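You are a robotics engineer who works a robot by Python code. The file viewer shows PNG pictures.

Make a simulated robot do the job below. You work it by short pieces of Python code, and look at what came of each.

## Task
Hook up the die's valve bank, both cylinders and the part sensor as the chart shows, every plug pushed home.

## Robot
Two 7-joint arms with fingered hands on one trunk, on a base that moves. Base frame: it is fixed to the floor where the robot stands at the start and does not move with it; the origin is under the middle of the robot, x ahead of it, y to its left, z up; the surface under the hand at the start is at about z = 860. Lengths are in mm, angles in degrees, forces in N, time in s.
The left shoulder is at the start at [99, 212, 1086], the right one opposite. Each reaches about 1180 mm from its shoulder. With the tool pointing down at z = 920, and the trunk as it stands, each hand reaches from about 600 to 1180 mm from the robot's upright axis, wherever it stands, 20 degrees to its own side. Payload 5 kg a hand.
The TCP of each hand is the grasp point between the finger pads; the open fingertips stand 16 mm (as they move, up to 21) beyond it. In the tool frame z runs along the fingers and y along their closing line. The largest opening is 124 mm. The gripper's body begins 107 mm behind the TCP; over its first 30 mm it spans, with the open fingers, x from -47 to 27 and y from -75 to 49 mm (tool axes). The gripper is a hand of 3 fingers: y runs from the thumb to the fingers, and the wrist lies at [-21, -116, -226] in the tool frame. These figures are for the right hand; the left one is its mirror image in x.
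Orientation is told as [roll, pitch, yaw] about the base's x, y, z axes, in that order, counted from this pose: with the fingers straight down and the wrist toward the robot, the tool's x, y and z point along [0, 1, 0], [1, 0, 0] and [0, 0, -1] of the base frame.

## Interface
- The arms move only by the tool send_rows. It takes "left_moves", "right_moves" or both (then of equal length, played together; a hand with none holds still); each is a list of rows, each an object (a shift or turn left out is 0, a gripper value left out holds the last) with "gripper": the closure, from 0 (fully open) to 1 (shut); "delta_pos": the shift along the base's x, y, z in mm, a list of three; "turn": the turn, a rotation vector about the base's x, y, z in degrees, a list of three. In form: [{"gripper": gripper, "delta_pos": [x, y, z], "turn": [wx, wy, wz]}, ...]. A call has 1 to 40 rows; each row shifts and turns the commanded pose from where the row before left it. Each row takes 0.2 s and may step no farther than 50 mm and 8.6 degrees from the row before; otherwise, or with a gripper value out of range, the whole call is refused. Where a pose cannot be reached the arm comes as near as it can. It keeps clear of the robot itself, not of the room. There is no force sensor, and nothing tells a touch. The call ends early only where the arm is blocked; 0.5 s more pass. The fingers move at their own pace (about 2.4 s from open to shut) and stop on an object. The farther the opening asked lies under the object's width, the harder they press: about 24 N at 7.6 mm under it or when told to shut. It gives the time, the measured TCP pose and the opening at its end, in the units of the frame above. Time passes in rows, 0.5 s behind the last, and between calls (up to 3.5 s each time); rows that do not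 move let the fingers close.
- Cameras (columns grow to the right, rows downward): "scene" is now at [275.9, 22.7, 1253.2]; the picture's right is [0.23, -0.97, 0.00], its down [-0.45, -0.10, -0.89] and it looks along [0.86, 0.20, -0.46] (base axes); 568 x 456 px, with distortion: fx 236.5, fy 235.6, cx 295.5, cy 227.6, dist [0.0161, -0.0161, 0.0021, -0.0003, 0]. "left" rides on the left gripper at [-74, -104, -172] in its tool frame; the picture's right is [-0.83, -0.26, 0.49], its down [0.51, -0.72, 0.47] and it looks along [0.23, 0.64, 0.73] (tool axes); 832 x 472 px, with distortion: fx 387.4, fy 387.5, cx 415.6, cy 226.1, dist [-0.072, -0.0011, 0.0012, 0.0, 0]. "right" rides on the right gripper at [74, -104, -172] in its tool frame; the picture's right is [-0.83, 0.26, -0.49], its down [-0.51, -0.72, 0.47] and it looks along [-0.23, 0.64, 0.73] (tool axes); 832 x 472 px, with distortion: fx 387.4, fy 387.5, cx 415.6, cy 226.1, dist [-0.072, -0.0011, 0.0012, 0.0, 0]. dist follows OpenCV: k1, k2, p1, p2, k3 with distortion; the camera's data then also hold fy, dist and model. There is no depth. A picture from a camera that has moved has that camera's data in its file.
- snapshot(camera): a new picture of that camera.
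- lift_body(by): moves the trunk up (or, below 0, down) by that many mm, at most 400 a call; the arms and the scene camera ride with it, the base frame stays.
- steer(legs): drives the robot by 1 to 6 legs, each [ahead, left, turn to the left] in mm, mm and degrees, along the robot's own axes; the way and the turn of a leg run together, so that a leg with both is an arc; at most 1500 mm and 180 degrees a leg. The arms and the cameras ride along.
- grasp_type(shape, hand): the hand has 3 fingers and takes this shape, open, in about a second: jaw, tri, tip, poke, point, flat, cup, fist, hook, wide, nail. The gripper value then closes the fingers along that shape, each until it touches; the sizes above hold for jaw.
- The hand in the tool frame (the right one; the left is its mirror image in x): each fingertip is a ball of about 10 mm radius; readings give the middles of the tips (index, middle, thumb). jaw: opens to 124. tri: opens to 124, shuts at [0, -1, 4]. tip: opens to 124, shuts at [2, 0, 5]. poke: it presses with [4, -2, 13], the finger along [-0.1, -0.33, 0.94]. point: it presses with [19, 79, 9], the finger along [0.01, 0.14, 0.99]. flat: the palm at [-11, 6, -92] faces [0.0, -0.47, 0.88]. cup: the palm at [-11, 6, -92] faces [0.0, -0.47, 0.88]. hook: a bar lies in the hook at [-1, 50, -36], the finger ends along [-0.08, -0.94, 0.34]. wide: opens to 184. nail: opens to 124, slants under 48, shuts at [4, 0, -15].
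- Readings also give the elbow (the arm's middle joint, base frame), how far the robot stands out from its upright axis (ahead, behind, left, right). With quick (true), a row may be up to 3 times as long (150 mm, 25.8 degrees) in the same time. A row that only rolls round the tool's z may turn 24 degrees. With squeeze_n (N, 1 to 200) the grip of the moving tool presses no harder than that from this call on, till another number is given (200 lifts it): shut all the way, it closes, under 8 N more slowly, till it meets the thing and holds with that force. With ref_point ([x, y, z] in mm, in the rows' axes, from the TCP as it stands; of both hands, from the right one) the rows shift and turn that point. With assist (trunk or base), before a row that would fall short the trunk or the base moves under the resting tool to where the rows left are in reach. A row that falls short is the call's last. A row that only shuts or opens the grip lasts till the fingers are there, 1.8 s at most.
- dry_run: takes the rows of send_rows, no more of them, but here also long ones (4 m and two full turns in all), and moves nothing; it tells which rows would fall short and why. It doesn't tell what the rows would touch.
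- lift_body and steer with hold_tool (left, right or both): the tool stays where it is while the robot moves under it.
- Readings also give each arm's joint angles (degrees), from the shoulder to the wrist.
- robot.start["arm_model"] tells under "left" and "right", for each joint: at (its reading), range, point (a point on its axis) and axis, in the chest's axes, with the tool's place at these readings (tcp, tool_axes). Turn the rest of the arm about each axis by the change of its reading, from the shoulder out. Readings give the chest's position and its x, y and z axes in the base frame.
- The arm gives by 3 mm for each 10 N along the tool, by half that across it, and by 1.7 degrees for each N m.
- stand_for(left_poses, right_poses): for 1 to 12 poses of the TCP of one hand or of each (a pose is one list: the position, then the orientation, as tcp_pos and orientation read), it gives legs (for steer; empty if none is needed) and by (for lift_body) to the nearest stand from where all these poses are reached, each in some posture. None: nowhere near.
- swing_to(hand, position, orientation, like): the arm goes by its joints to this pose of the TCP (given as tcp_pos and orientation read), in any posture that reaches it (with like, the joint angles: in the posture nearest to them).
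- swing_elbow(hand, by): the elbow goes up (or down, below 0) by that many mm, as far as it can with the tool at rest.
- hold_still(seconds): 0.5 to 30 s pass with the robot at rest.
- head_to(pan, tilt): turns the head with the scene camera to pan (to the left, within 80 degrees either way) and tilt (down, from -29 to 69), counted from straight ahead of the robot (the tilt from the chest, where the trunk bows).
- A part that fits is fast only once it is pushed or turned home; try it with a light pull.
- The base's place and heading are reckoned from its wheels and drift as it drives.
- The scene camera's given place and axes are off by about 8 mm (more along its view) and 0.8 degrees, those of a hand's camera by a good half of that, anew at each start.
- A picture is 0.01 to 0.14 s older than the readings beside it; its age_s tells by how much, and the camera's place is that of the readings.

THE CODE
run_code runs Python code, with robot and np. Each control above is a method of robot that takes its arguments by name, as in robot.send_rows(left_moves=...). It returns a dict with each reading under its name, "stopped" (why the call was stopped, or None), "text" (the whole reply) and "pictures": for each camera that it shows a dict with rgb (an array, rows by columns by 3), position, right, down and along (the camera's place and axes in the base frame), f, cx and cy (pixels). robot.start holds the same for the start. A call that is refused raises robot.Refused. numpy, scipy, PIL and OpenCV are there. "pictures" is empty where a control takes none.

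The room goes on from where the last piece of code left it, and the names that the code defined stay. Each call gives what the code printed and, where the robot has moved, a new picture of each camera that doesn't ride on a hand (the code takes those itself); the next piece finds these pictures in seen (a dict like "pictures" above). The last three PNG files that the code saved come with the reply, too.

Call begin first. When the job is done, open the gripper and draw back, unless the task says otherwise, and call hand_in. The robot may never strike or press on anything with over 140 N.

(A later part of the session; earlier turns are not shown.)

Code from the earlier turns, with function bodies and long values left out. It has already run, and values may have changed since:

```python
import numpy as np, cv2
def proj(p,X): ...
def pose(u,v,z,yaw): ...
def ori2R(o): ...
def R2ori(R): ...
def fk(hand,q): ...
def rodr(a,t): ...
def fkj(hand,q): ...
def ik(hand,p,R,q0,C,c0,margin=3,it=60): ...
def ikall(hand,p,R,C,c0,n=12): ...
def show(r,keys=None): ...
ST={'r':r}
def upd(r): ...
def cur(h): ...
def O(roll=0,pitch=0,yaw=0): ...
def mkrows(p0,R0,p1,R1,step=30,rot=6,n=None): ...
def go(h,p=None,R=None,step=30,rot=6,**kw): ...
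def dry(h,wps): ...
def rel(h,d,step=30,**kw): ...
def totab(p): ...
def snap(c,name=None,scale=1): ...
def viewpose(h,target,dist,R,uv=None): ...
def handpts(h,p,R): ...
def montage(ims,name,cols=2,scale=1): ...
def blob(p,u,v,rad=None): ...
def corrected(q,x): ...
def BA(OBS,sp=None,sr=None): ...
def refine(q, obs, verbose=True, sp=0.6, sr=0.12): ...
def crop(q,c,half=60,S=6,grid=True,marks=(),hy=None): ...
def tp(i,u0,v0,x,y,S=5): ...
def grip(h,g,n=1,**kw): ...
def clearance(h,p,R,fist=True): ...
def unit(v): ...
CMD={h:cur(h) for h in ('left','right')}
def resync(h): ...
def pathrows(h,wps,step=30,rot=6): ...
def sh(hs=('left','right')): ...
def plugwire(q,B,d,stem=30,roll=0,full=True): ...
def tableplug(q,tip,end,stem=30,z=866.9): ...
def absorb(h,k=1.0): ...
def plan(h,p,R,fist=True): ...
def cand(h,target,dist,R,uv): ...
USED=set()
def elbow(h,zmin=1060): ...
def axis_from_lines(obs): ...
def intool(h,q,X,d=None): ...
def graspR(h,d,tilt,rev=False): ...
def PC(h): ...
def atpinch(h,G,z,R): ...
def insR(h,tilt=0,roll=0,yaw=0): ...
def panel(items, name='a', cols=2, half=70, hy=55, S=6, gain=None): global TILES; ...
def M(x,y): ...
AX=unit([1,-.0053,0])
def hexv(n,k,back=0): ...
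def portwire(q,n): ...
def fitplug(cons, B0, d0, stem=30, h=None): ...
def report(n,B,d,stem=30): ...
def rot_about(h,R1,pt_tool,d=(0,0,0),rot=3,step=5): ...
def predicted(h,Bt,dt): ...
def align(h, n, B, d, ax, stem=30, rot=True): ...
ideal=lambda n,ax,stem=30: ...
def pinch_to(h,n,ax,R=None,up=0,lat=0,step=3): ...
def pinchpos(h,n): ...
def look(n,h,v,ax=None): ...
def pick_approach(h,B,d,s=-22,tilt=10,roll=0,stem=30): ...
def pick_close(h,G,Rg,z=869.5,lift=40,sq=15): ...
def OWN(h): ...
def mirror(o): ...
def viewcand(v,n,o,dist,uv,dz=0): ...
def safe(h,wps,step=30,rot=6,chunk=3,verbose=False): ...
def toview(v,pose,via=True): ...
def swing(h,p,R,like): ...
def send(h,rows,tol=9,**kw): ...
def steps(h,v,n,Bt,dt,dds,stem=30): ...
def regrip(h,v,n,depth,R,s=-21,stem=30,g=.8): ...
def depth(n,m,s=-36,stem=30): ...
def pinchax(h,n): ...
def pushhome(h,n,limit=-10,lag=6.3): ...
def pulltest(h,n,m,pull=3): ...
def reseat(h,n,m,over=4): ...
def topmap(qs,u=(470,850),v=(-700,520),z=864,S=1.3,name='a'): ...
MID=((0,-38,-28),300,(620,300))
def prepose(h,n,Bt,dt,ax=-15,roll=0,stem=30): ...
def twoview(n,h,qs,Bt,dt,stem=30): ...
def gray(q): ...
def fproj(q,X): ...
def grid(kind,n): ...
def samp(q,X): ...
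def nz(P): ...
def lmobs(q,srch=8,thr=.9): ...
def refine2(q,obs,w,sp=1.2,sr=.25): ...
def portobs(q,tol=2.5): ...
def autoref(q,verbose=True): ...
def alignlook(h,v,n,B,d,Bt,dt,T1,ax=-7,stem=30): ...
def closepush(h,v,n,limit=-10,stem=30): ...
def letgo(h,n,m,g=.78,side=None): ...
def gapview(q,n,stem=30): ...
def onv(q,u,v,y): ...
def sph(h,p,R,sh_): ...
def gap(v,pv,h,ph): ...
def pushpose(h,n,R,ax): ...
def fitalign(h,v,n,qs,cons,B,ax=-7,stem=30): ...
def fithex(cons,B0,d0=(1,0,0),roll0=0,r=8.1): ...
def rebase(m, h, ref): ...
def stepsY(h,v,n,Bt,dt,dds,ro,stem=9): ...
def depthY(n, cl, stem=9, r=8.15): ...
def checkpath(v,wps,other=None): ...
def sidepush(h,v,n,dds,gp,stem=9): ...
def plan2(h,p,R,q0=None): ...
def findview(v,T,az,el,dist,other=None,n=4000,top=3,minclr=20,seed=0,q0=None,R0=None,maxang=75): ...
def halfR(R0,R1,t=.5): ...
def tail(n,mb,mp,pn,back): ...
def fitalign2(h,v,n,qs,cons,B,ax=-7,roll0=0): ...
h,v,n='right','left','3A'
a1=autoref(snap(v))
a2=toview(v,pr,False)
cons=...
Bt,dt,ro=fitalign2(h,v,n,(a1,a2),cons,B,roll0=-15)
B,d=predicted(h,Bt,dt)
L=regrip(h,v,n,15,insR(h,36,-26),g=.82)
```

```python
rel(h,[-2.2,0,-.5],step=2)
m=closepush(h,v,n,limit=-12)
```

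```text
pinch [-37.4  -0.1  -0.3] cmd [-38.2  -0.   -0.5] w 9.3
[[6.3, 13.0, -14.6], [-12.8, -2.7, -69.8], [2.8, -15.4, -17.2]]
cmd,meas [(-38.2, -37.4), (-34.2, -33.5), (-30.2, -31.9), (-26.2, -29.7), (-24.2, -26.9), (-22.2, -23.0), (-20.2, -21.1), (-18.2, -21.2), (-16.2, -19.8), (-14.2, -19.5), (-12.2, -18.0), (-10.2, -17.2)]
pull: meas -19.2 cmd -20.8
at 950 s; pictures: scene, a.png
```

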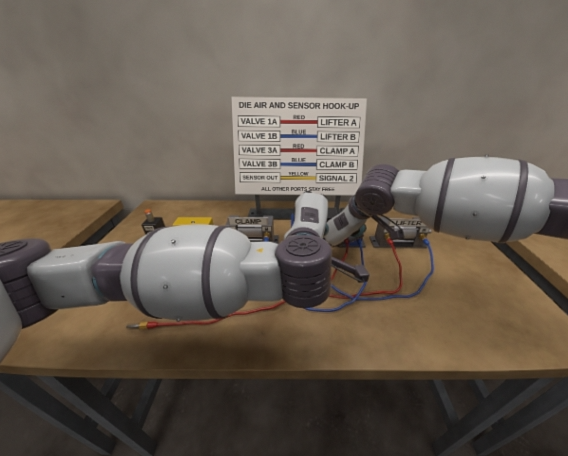

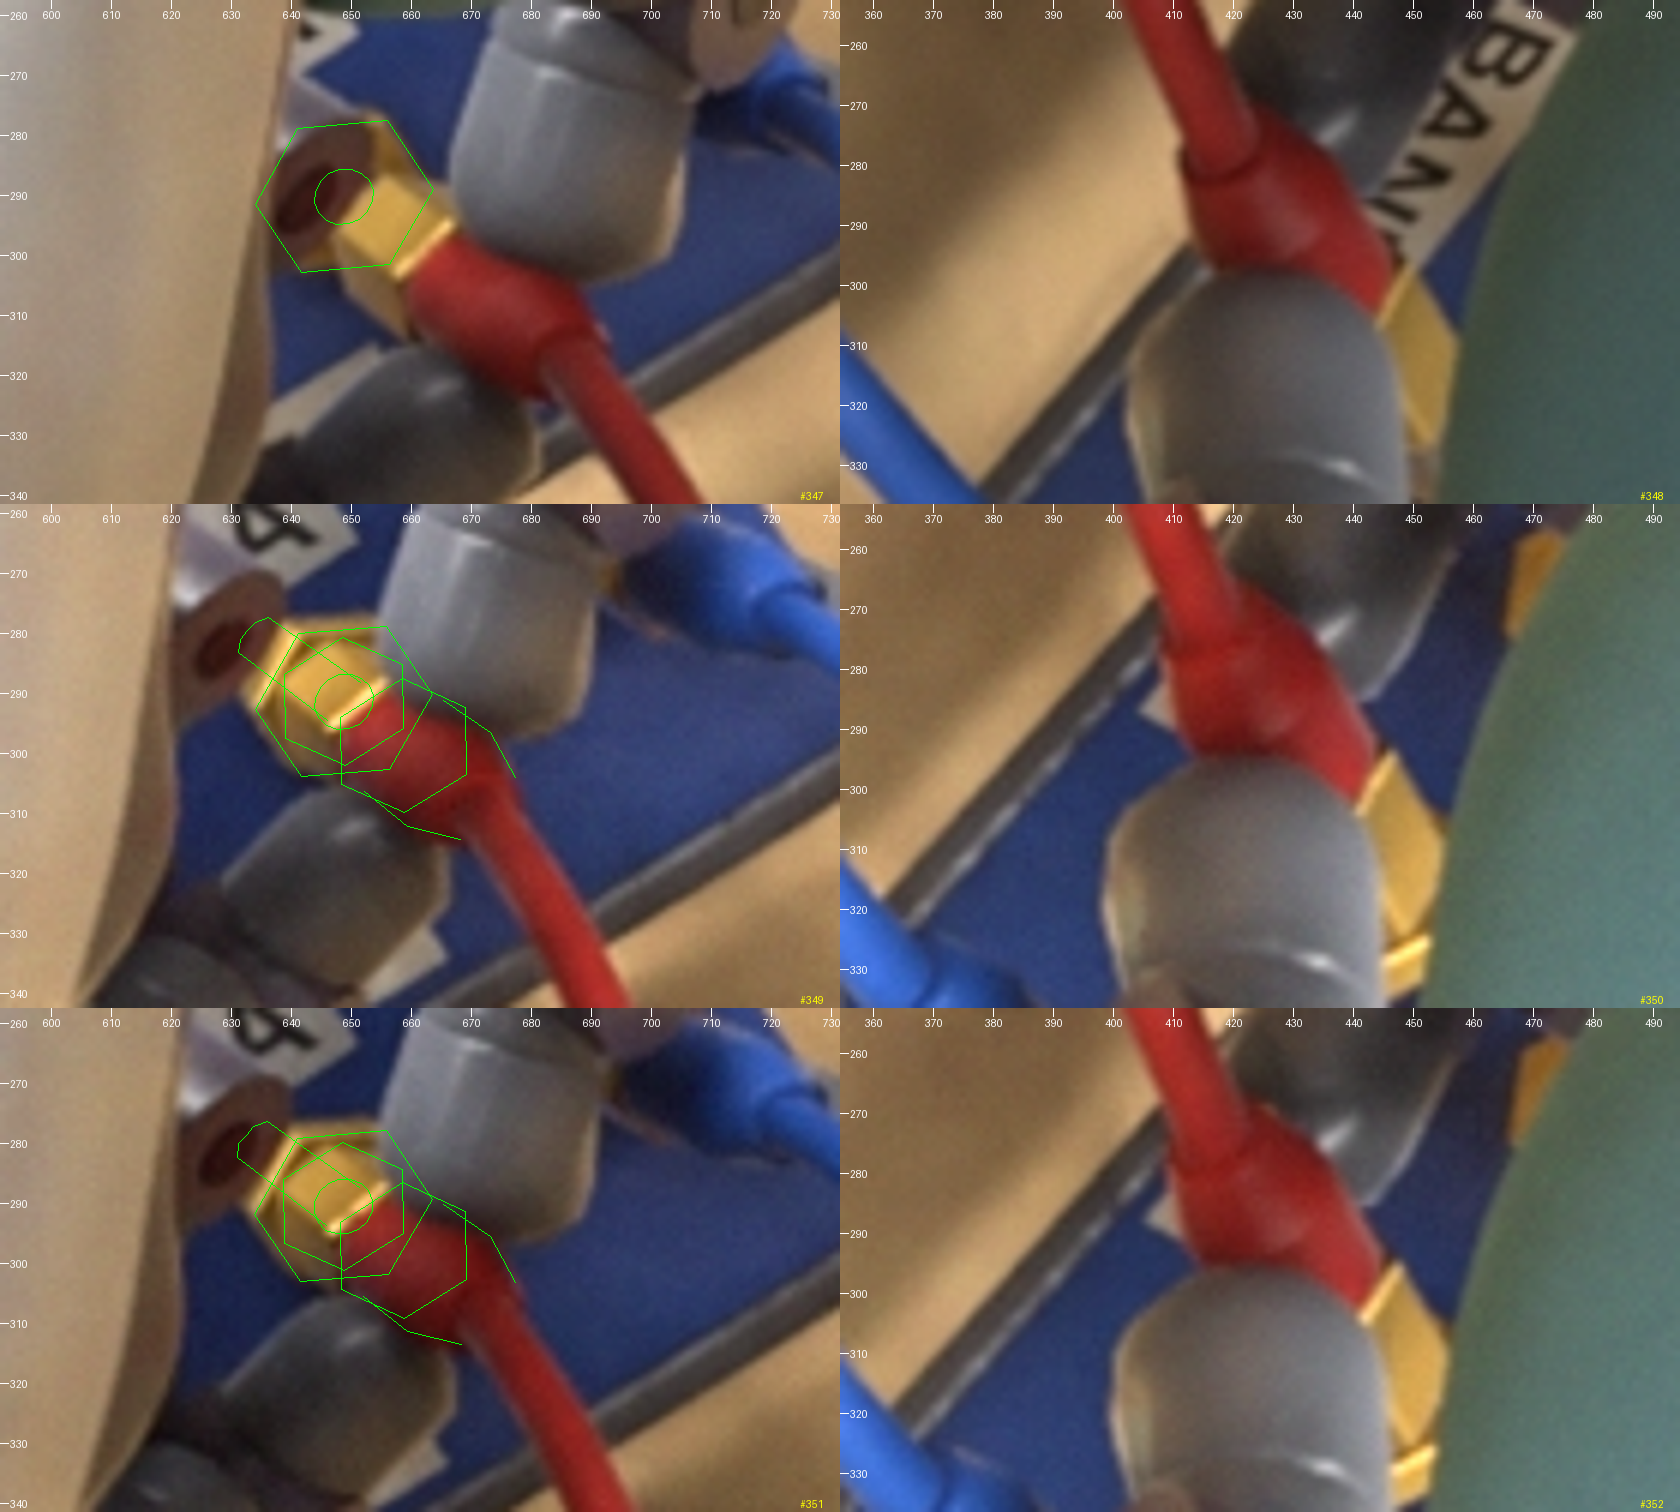

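```python
p,R=CMD[h];print([gap(v,CMD[v],h,(p+np.array(o),R)) for o in ([-8,0,22],[-23,-20,52],[-38,-40,82])])
rel(v,[-5,25,15],step=15)
letgo(h,n,m,g=.8);rel(h,[-30,-80,30],step=20)
a=toview(v,viewcand(v,n,(-12,-22,-45),330,(620,300)),False)
GL=gapview(a,n)
safe('left',[((780,-120,1050),O(-5,-15,-25)),((680,100,1020),O(0,0,0)),((610,270,965),O(0,0,0))],verbose=True)
upd(robot.grasp_type(shape='nail',hand='left'));grip('left',.8,2,squeeze_n=200)
upd(robot.grasp_type(shape='fist',hand='right'));sh()
q=autoref(snap('left','b',1.5));topmap([snap('scene'),q],name='c')
panel(GL,half=45,hy=40,S=9)
```

```text
[29, 31, 38]
seat: meas -17.1 cmd -12.6
[-12. -22. -45.] tcp [ 868.9 -213.5 1016. ] az/el [-69.8  46. ] clr [156.4  46.4  78.9] ik 0 [ 487.  292. 1228.]
elbow z [1106, 1143, 1205, 1188]
pic 353 lm 69 ['2A', '2B'] corr [1.14, 0.32, 0.78, -0.08, -0.01, -0.05]
elbow z [1228, 1237, 1237, 1227, 1219, 1201, 1197]
left [609.6 268.9 966. ] [ 0.3  0.  -0.2] err [-0.4 -1.1  1. ] [ 0.3 -0.  -0.2] w 25.8 elb [ 113.  520. 1198.] q567 [65.4, -60.3, 42.2]
right [ 758.7 -463.  1012.6] [-35.6  26.1  90.2] err [ 2.1 -0.9  1.6] [-0.1  0.4  0. ] w 0.0 elb [ 331. -790. 1207.] q567 [80.4, -64.1, -58.0]
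pic 354 lm 36 ['S1', 'S3'] corr [0.67, 0.49, 0.55, -0.17, 0.03, -0.1]
at 978 s; pictures: scene, b.png, c.png, a.png
```

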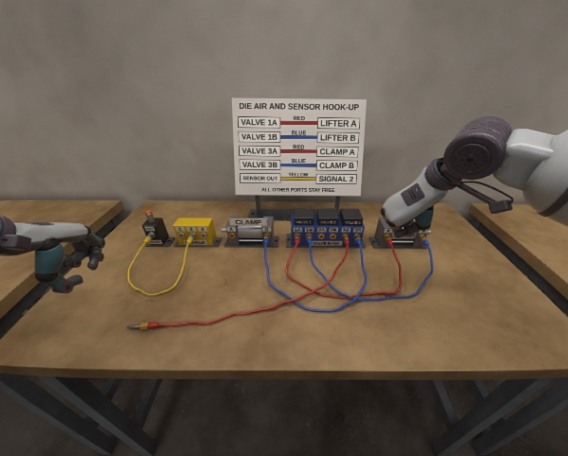

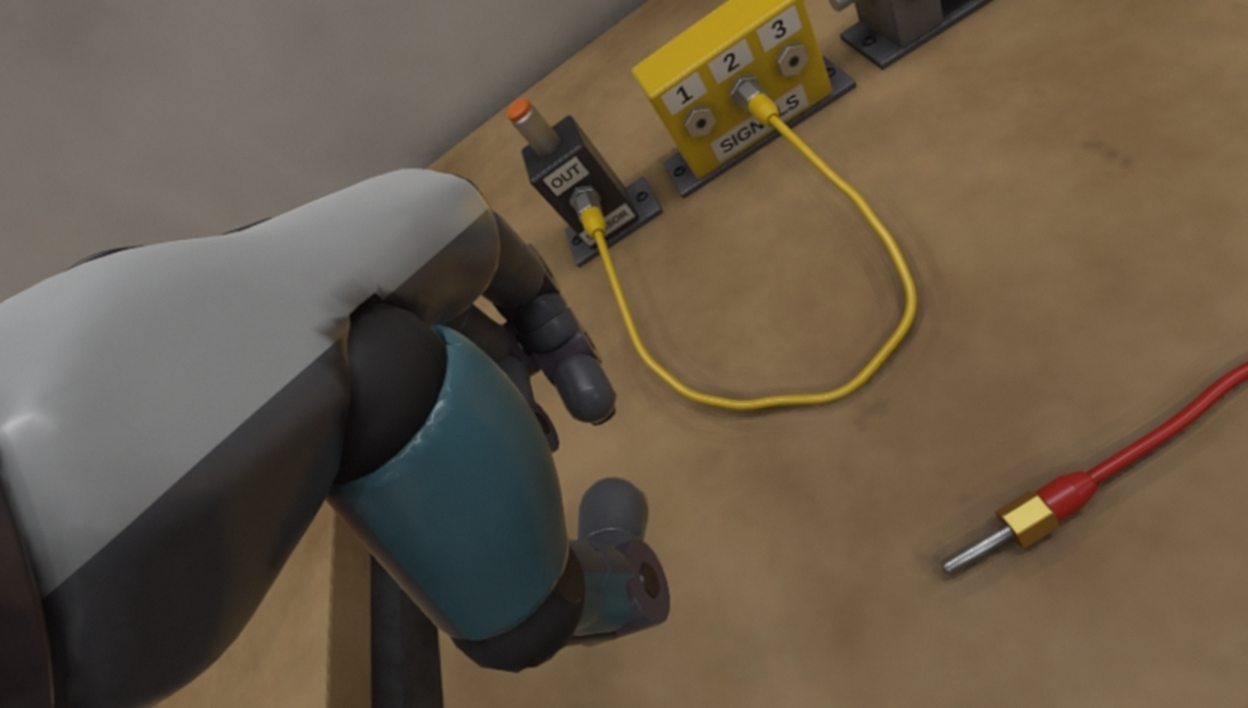

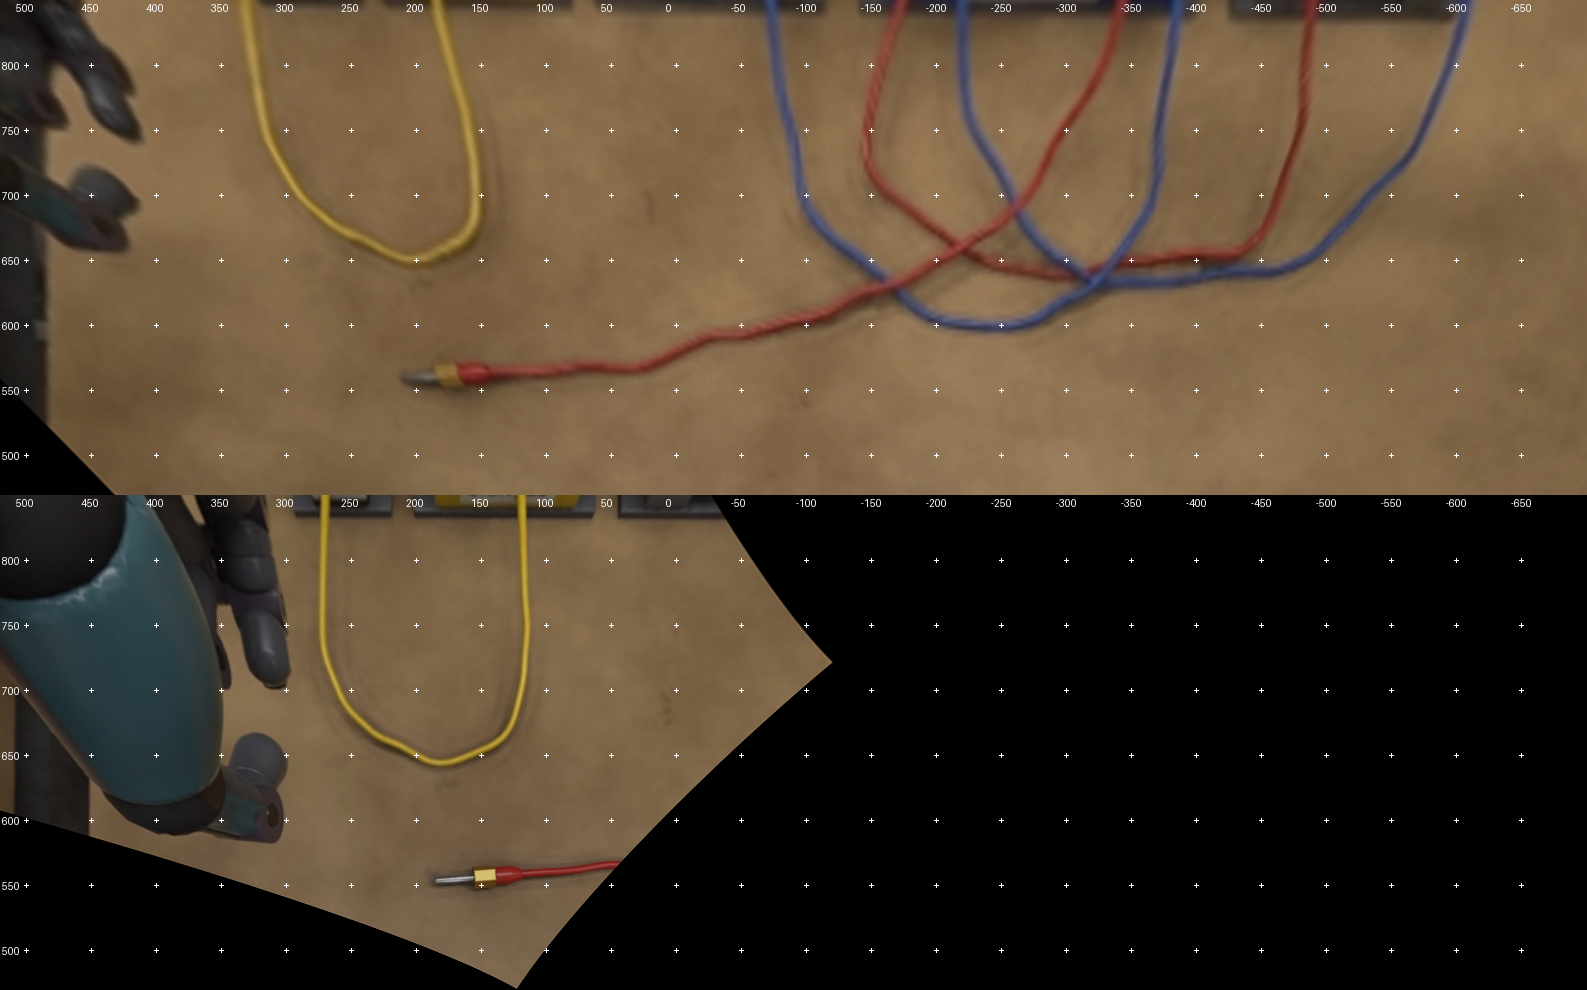

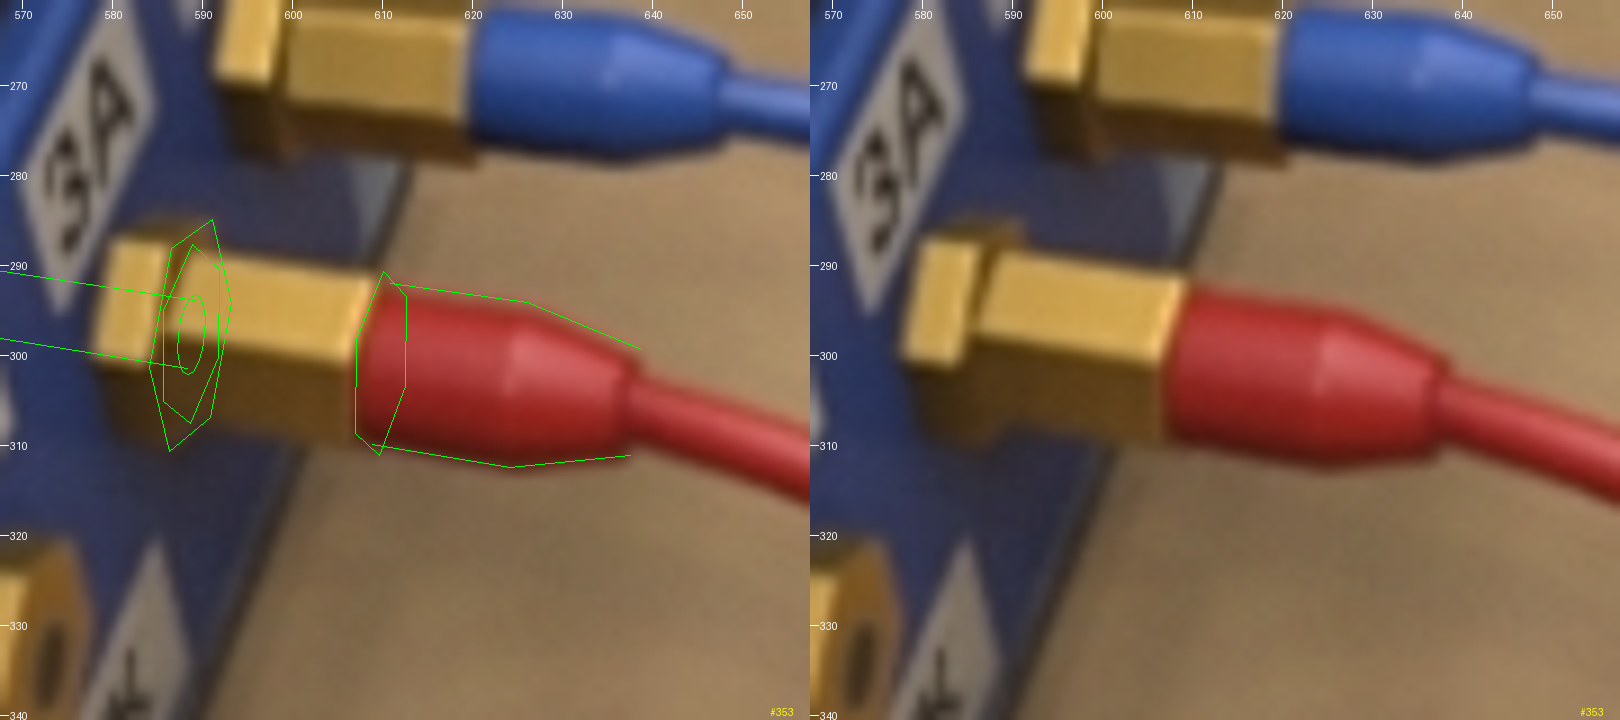

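```python
h,v,n='left','right','CA'
B,d=tableplug(q,(943/1.5-.17,569.5/1.5-.17),(1091/1.5-.17,481/1.5-.17),stem=30)
Rg=graspR(h,d,10)
r=dry(h,[(atpinch(h,B-22*d,935,Rg),Rg),(atpinch(h,B-22*d,869,Rg),Rg)])
if 'every row' in r['text']:
    G,Rg,q0=pick_approach(h,B,d,s=-22,tilt=10)
    panel([(q0,B-10*d,plugwire(q0,B,d,30)+[proj(q0,[G,G+[0,0,20]])])],half=110,hy=80,cols=1);print(ST['r'][h+'_fingertips'])
```

```text
B [554.9 156.5 866.9] dir 94.2 len 66.1
every row is in reach
left fingertips at the last pose, as now bent (base frame): [[515.0, 298.0, 868.0], [487.0, 298.0, 912.0], [471.0, 283.0, 870.0]]
left [556.9 140.6 871.1] [10.3  0.1  4.1] err [-0.2 -0.5  0. ] [ 0.3  0.1 -0.1] w 25.8 elb [ 229.  495. 1161.] q567 [37.5, -79.6, 71.9]
[[-5.0, 22.6, -14.4], [13.2, -3.7, -55.8], [-3.0, -24.2, -16.8]]
at 981 s; pictures: scene, a.png
```

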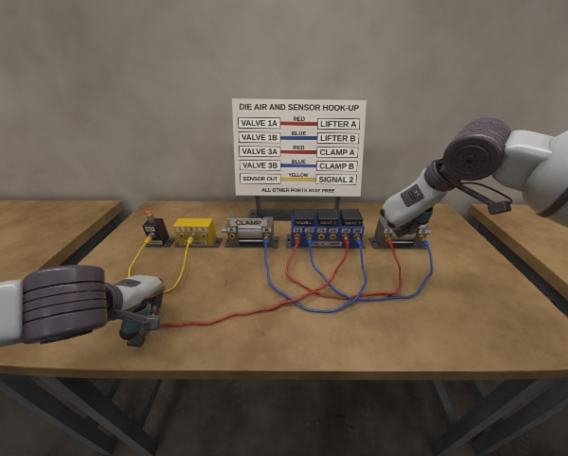

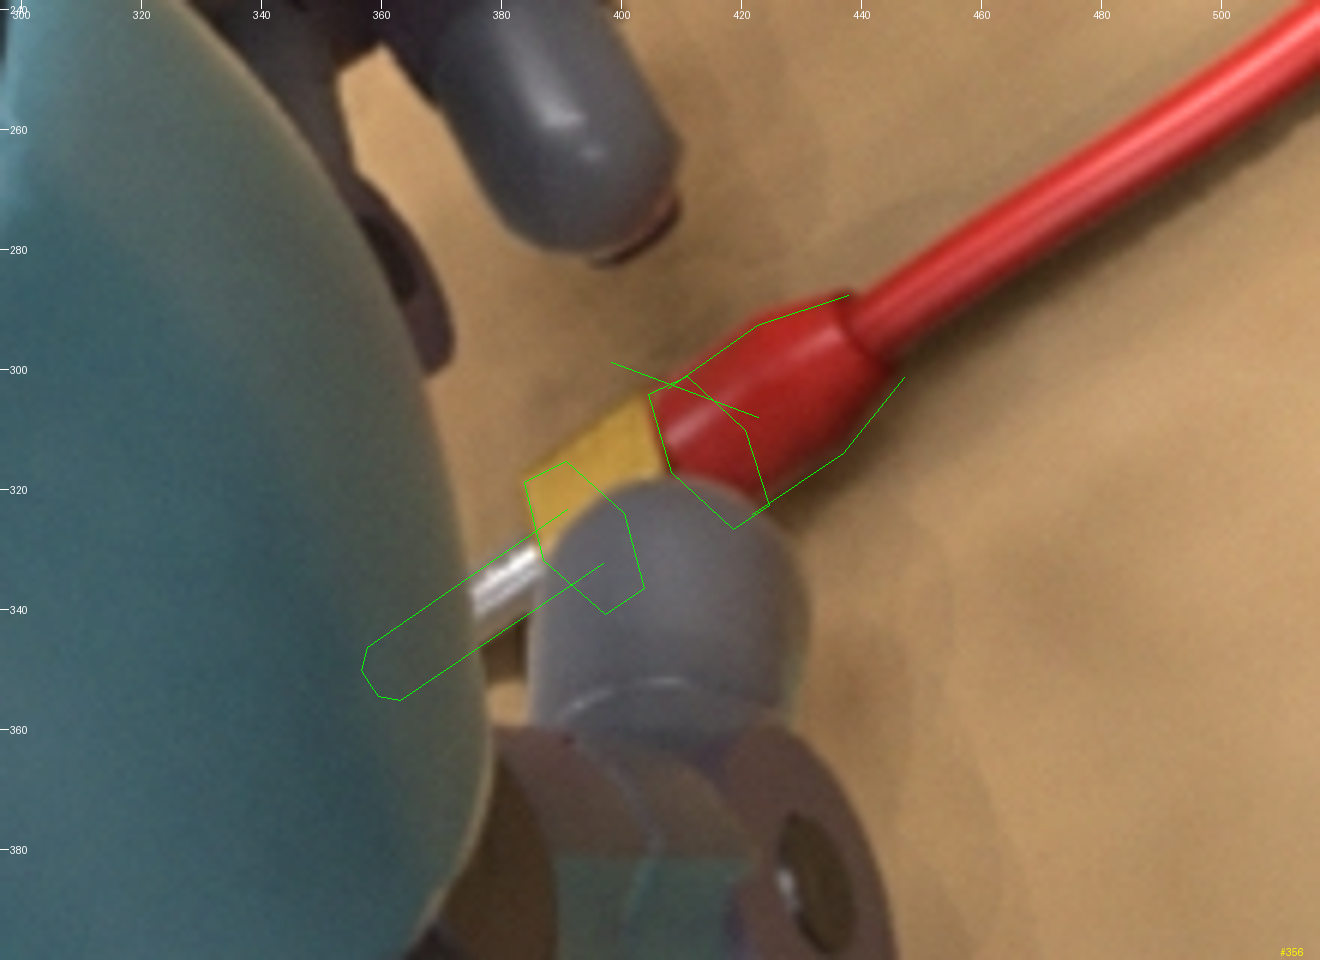

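```python
q1,q2=pick_close(h,G,Rg,lift=40)
Bt,dt=np.array([18.3,-1,-9.7]),unit([.994,.04,-.1])
Bl,dl=predicted(h,Bt,dt)
panel([(q1,OWN(h),plugwire(q1,B,d,30)),(q2,OWN(h),plugwire(q2,Bl,dl,30))],half=70,hy=55)
p,R=prepose(h,n,Bt,dt,ax=-18,stem=30);print(p,R2ori(R))
wps=[((570,125,945),graspR(h,[.1,1,0],0)),((620,85,960),graspR(h,[.6,1,0],-3)),((670,35,958),graspR(h,[1,.5,0],-5)),((710,12,945),R),(p-[16,0,-15],R),(p,R)]
dry(h,wps+[pushpose(h,n,insR(h,28),-18)])
for o,dist,uv in (MID,((10,-44,-14),300,(630,300))):
    pv=viewcand(v,n,o,dist,uv);print(gap(v,pv,h,(p,R)))
```

```text
left [557.7 140.8 856.3] [10.3  0.   4.1] err [ 0.7 -0.3  1.7] [ 0.3  0.  -0.1] w 26.1 elb [ 228.  494. 1158.] q567 [35.3, -78.7, 72.8]
widths 11.7 10.4 7.5 [[-5.8, 13.5, -14.4], [13.2, -2.7, -71.0], [-2.9, -16.9, -17.1]]
left [556.5 141.9 894.8] [10.3  0.1  4.3] err [-0.5  0.8  0.2] [0.3 0.1 0.1] w 7.5 elb [ 224.  495. 1169.] q567 [40.6, -81.2, 70.4]
[764.5   9.8 901.2] [ -5.7   0.1 -88. ]
every row is in reach
left fingertips at the last pose, as now bent (base frame): [[778.0, 235.0, 906.0], [764.0, 247.0, 965.0], [771.0, 264.0, 910.0]]
[ -0. -38.  28.] tcp [ 804.  -108.1 1002.9] az/el [34.6 33.2] clr [133.1  51.  151.3] ik 0 [ 439. -630. 1004.]
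41
[-10. -44.  14.] tcp [ 752.4  -92.9 1010.5] az/el [10.6 28. ] clr [136.   93.1 205.5] ik 0 [ 463. -557.  974.]
28
at 987 s; pictures: scene, a.png
```

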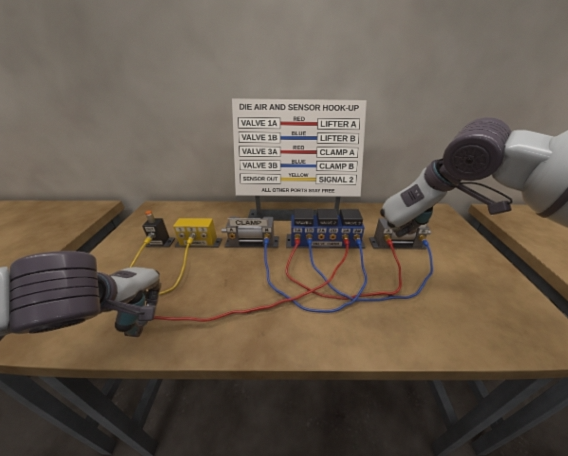

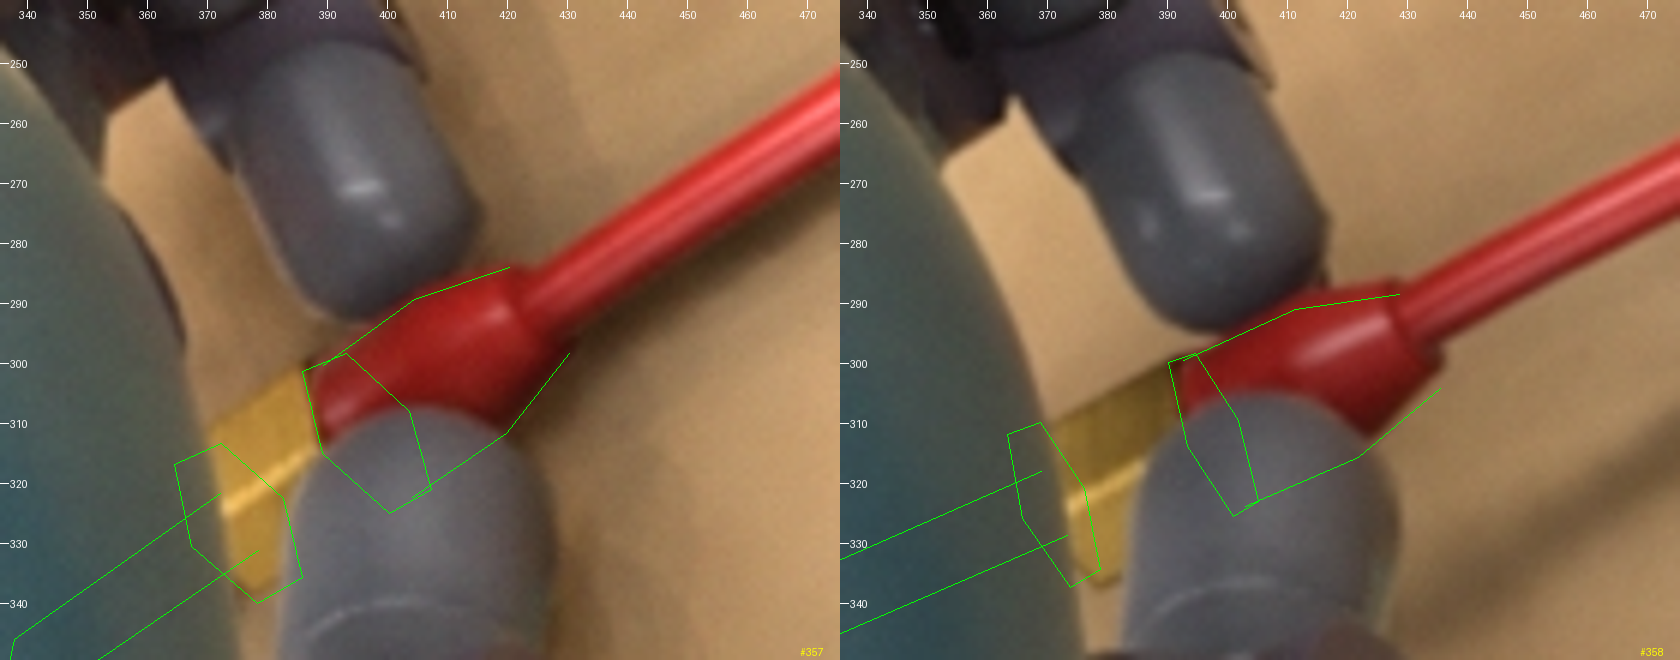

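```python
send(h,pathrows(h,wps,step=12,rot=4));sh(h)
pm=viewcand(v,n,*MID);pr=viewcand(v,n,(10,-44,-14),300,(630,300))
w2=[((760,-360,1055),O(-20,-5,65)),((770,-220,1050),O(-5,-28,38))];checkpath(v,w2+[pm],(h,CMD[h]));dry(v,w2+[pm])
safe(v,w2,verbose=True);elbow(v,1180);safe(v,[pm],verbose=True);upd(robot.hold_still(seconds=.5));a1=autoref(snap(v));elbow(v,1120);a2=toview(v,pr,False);sh()
B,d=twoview(n,h,(a1,a2),Bt,dt)
```

```text
left [763.5   9.5 898.2] [ -5.8   0.  -88.1] err [-1.  -0.3 -3. ] [-0.1  0.1 -0.1] w 7.7 elb [ 431.  361. 1134.] q567 [116.1, -70.7, -55.7]
[ -0. -38.  28.] tcp [ 804.  -108.1 1002.9] az/el [34.6 33.2] clr [133.1  51.  151.3] ik 0 [ 439. -630. 1004.]
[-10. -44.  14.] tcp [ 752.4  -92.9 1010.5] az/el [10.6 28. ] clr [136.   93.1 205.5] ik 0 [ 463. -557.  974.]
path clr 51 gap 41
every row is in reach
right fingertips at the last pose, as now bent (base frame): [[763.0, 104.0, 1055.0], [778.0, 87.0, 1052.0], [785.0, 153.0, 1035.0]]
elbow z [1203, 1202, 1190, 1167, 1129]
elbow z [1119, 1072]
pic 359 lm 42 ['S3'] corr [-0.35, 0.72, -1.32, -0.03, 0.03, 0.06]
elbow z [1102, 1091]
pic 360 lm 77 ['S1'] corr [-0.14, -1.13, -0.68, -0.22, -0.02, -0.08]
left [763.9   9.4 900.2] [ -5.6   0.1 -88.1] err [-0.6 -0.4 -1. ] [-0.  -0.1 -0.1] w 7.3 elb [ 427.  364. 1136.] q567 [116.0, -70.8, -55.3]
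right [ 755.   -92.5 1011.7] [-10.1 -43.9  14.1] err [2.7 0.4 1.2] [-0.1  0.1  0. ] w 0.0 elb [ 507. -577. 1092.] q567 [-4.6, -87.0, 81.0]
tip-port: ax -18.6 lat -0.47 up -0.91 | yaw -0.1 pitch 0.1
at 1007 s; pictures: scene, a.png
```

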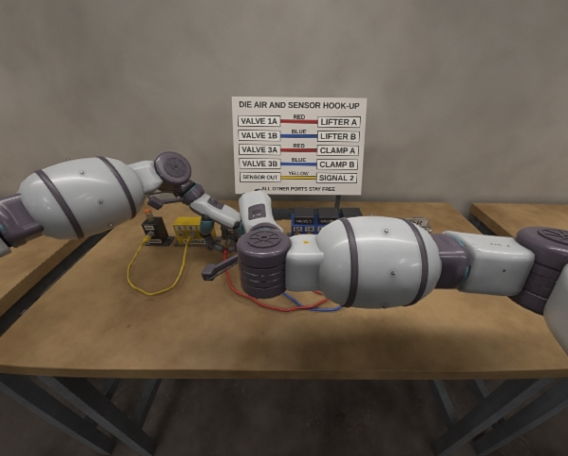

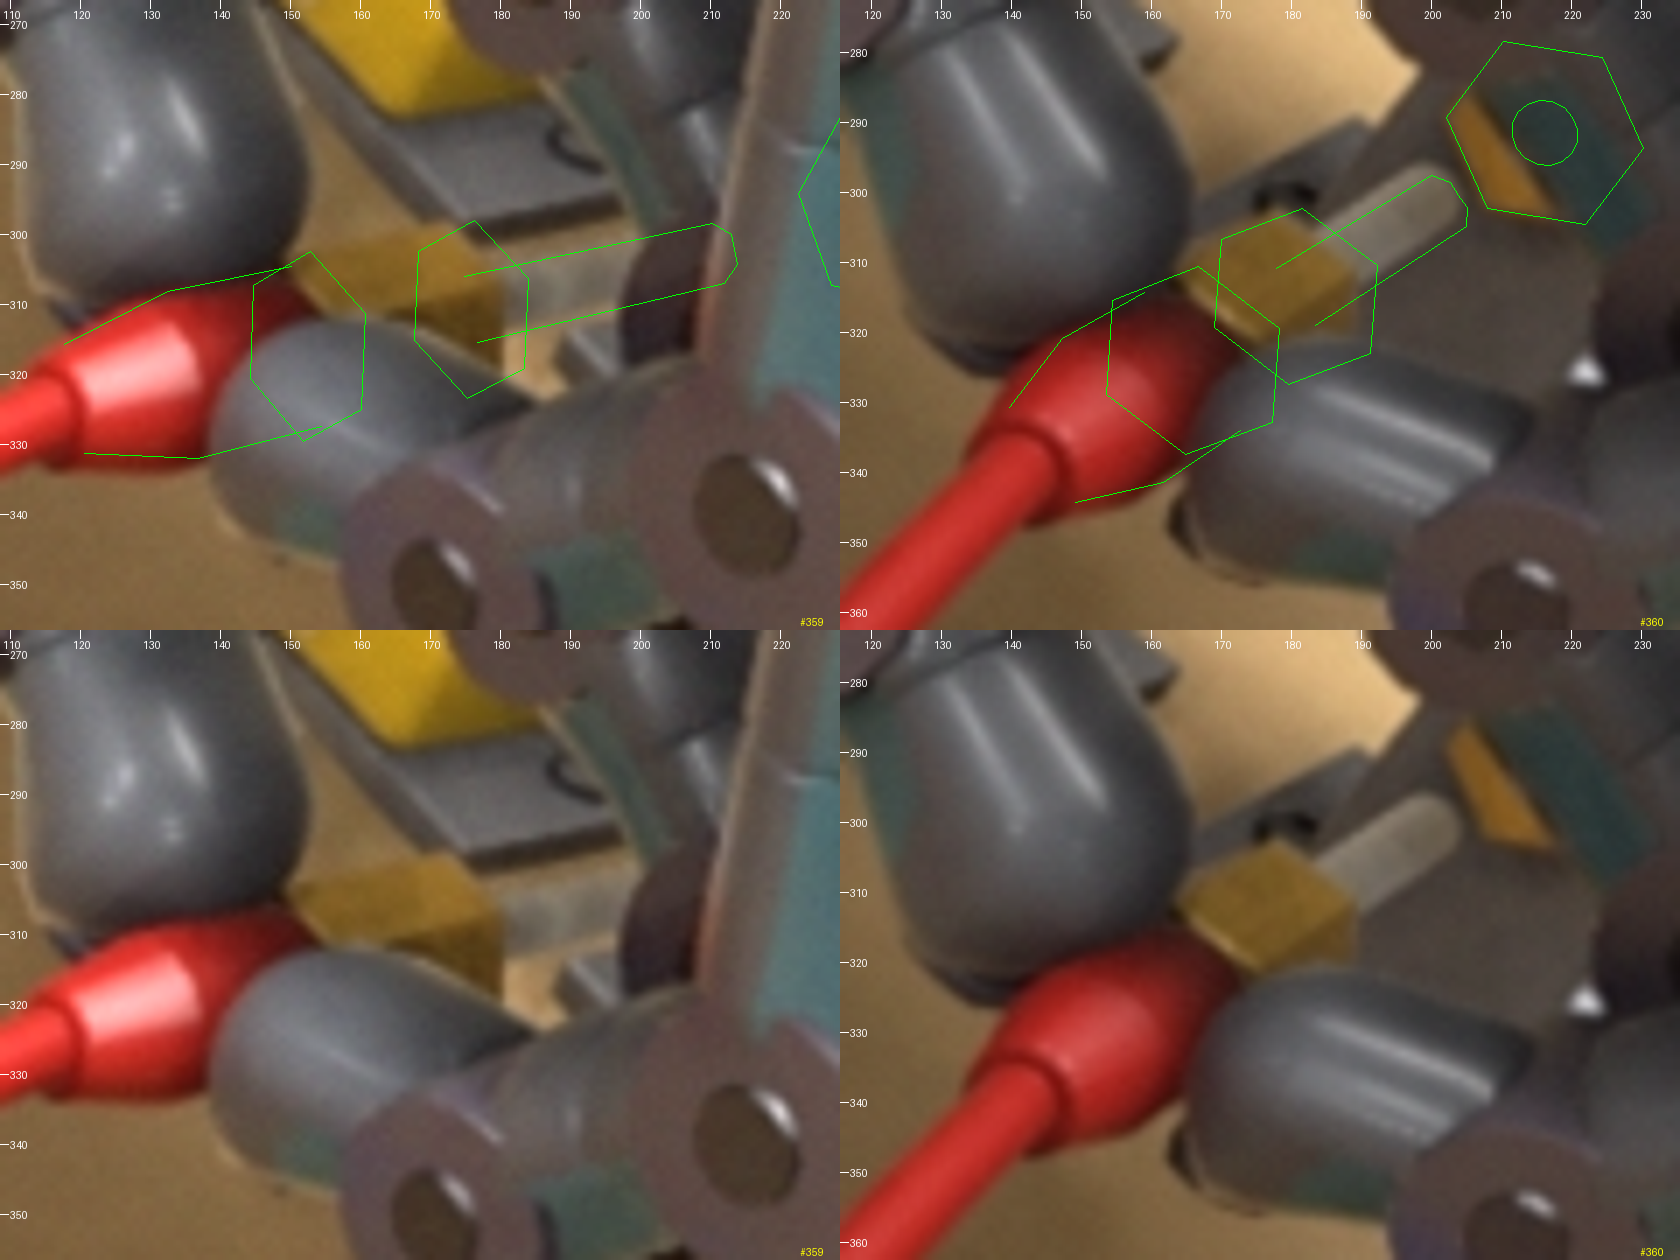

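```python
cons=[(27,M(1428,826)),(('v',0,60),M(1275,842)),(('v',0,120),M(1355,903)),(('v',-16,60),M(1178,905)),(('v',-16,120),M(1250,975)),(-36,M(1020,1103)),
      ('ax',M(570,912)),(('v',0,60),M(448,852)),(('v',0,120),M(503,912)),(('v',-16,60),M(287,885)),(-36,M(52,1050))]
print(a1['pose'][h][0],a2['pose'][h][0])
Bt,dt,ro=fitalign2(h,v,n,(a1,a2),cons,B)
```

```text
[763.5   8.7 900.6] [763.9   9.4 900.2]
res [-0.0, 0.2, -0.2, -0.2, 0.1, -0.1, 0.0, 0.2, 0.0, -0.3, -0.0, 0.2, 0.2, -0.0, -0.1, 0.0, -0.2, -0.4, 0.2, 0.2, 0.1] roll 0.6 r 8.22
tip-port: ax -19.7 lat 1.19 up -0.94 | yaw 1.0 pitch 1.8
[17.4 -2.1 -8.7] [ 99.1   2.1 -12.9]
left [775.7   8.8 902.2] [ -7.2   0.4 -89.1] err [-1.3 -0.5 -1.5] [ 0.2 -0.4 -0.1] w 6.9 elb [ 443.  347. 1135.] q567 [116.9, -73.9, -56.8]
pic 361 lm 81 ['CA', 'S1', 'S3'] corr [-0.18, -0.87, -0.68, -0.19, 0.01, -0.07]
tip-port: ax -7.7 lat -0.18 up -0.28 | yaw -0.0 pitch 0.2
at 1008 s; pictures: scene, a.png
```

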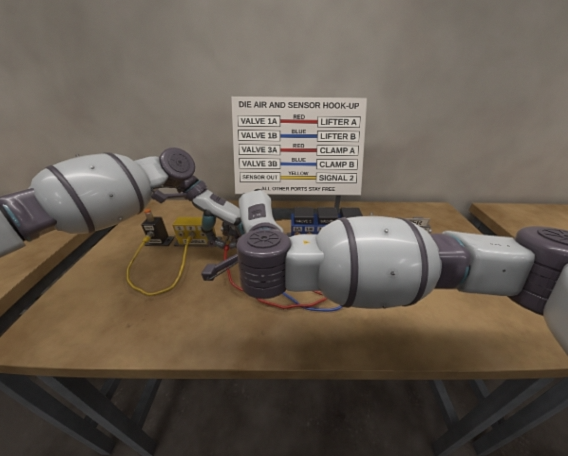

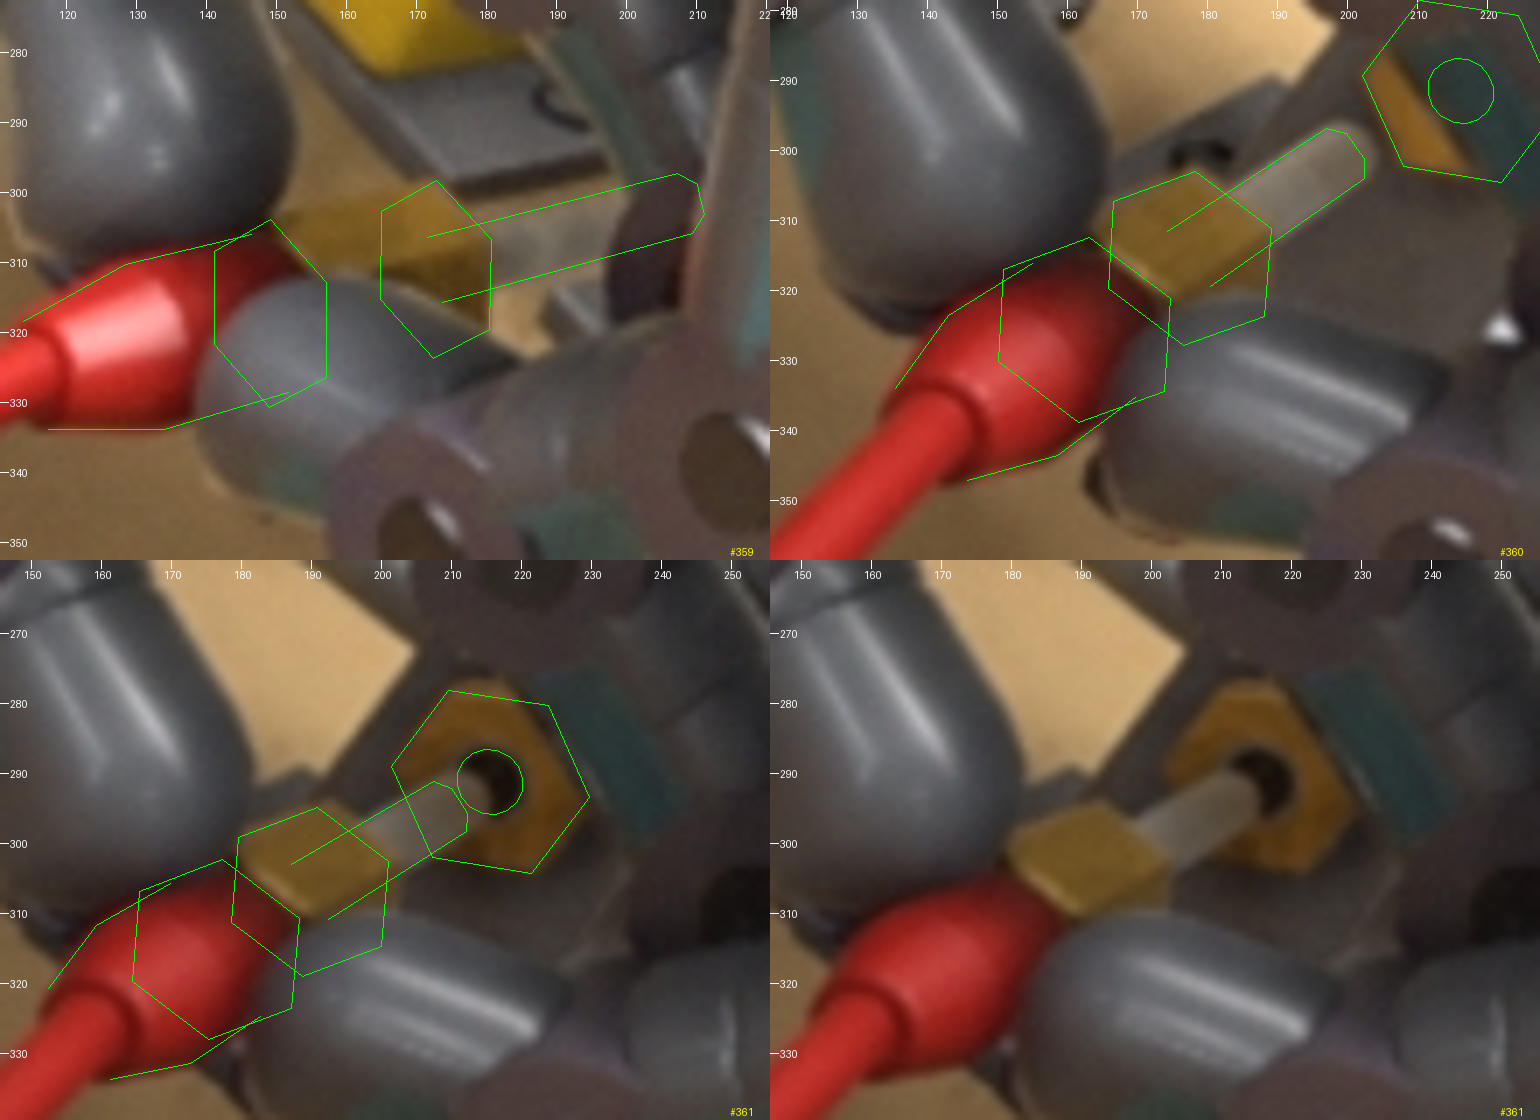

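```python
USED.add(n);rel(h,[1,0,-.5],step=2);steps(h,v,n,Bt,dt,(9,6,5));print(ST['r'][h+'_fingertips'])
```

```text
tip-port: ax 2.6 lat -1.30 up 1.12 | yaw -0.0 pitch 0.2
  err [-1.  -1.7  0.4] w 5.7
tip-port: ax 8.8 lat -0.23 up -0.78 | yaw -0.0 pitch 0.2
  err [-0.8 -0.6 -1.5] w 5.6
tip-port: ax 12.6 lat -1.14 up -0.30 | yaw -0.1 pitch 0.3
  err [-2.  -1.4 -1.1] w 5.6
[[-5.9, 11.0, -14.1], [13.2, -2.7, -71.0], [-4.3, -16.6, -16.3]]
at 1012 s; pictures: scene, a.png
```

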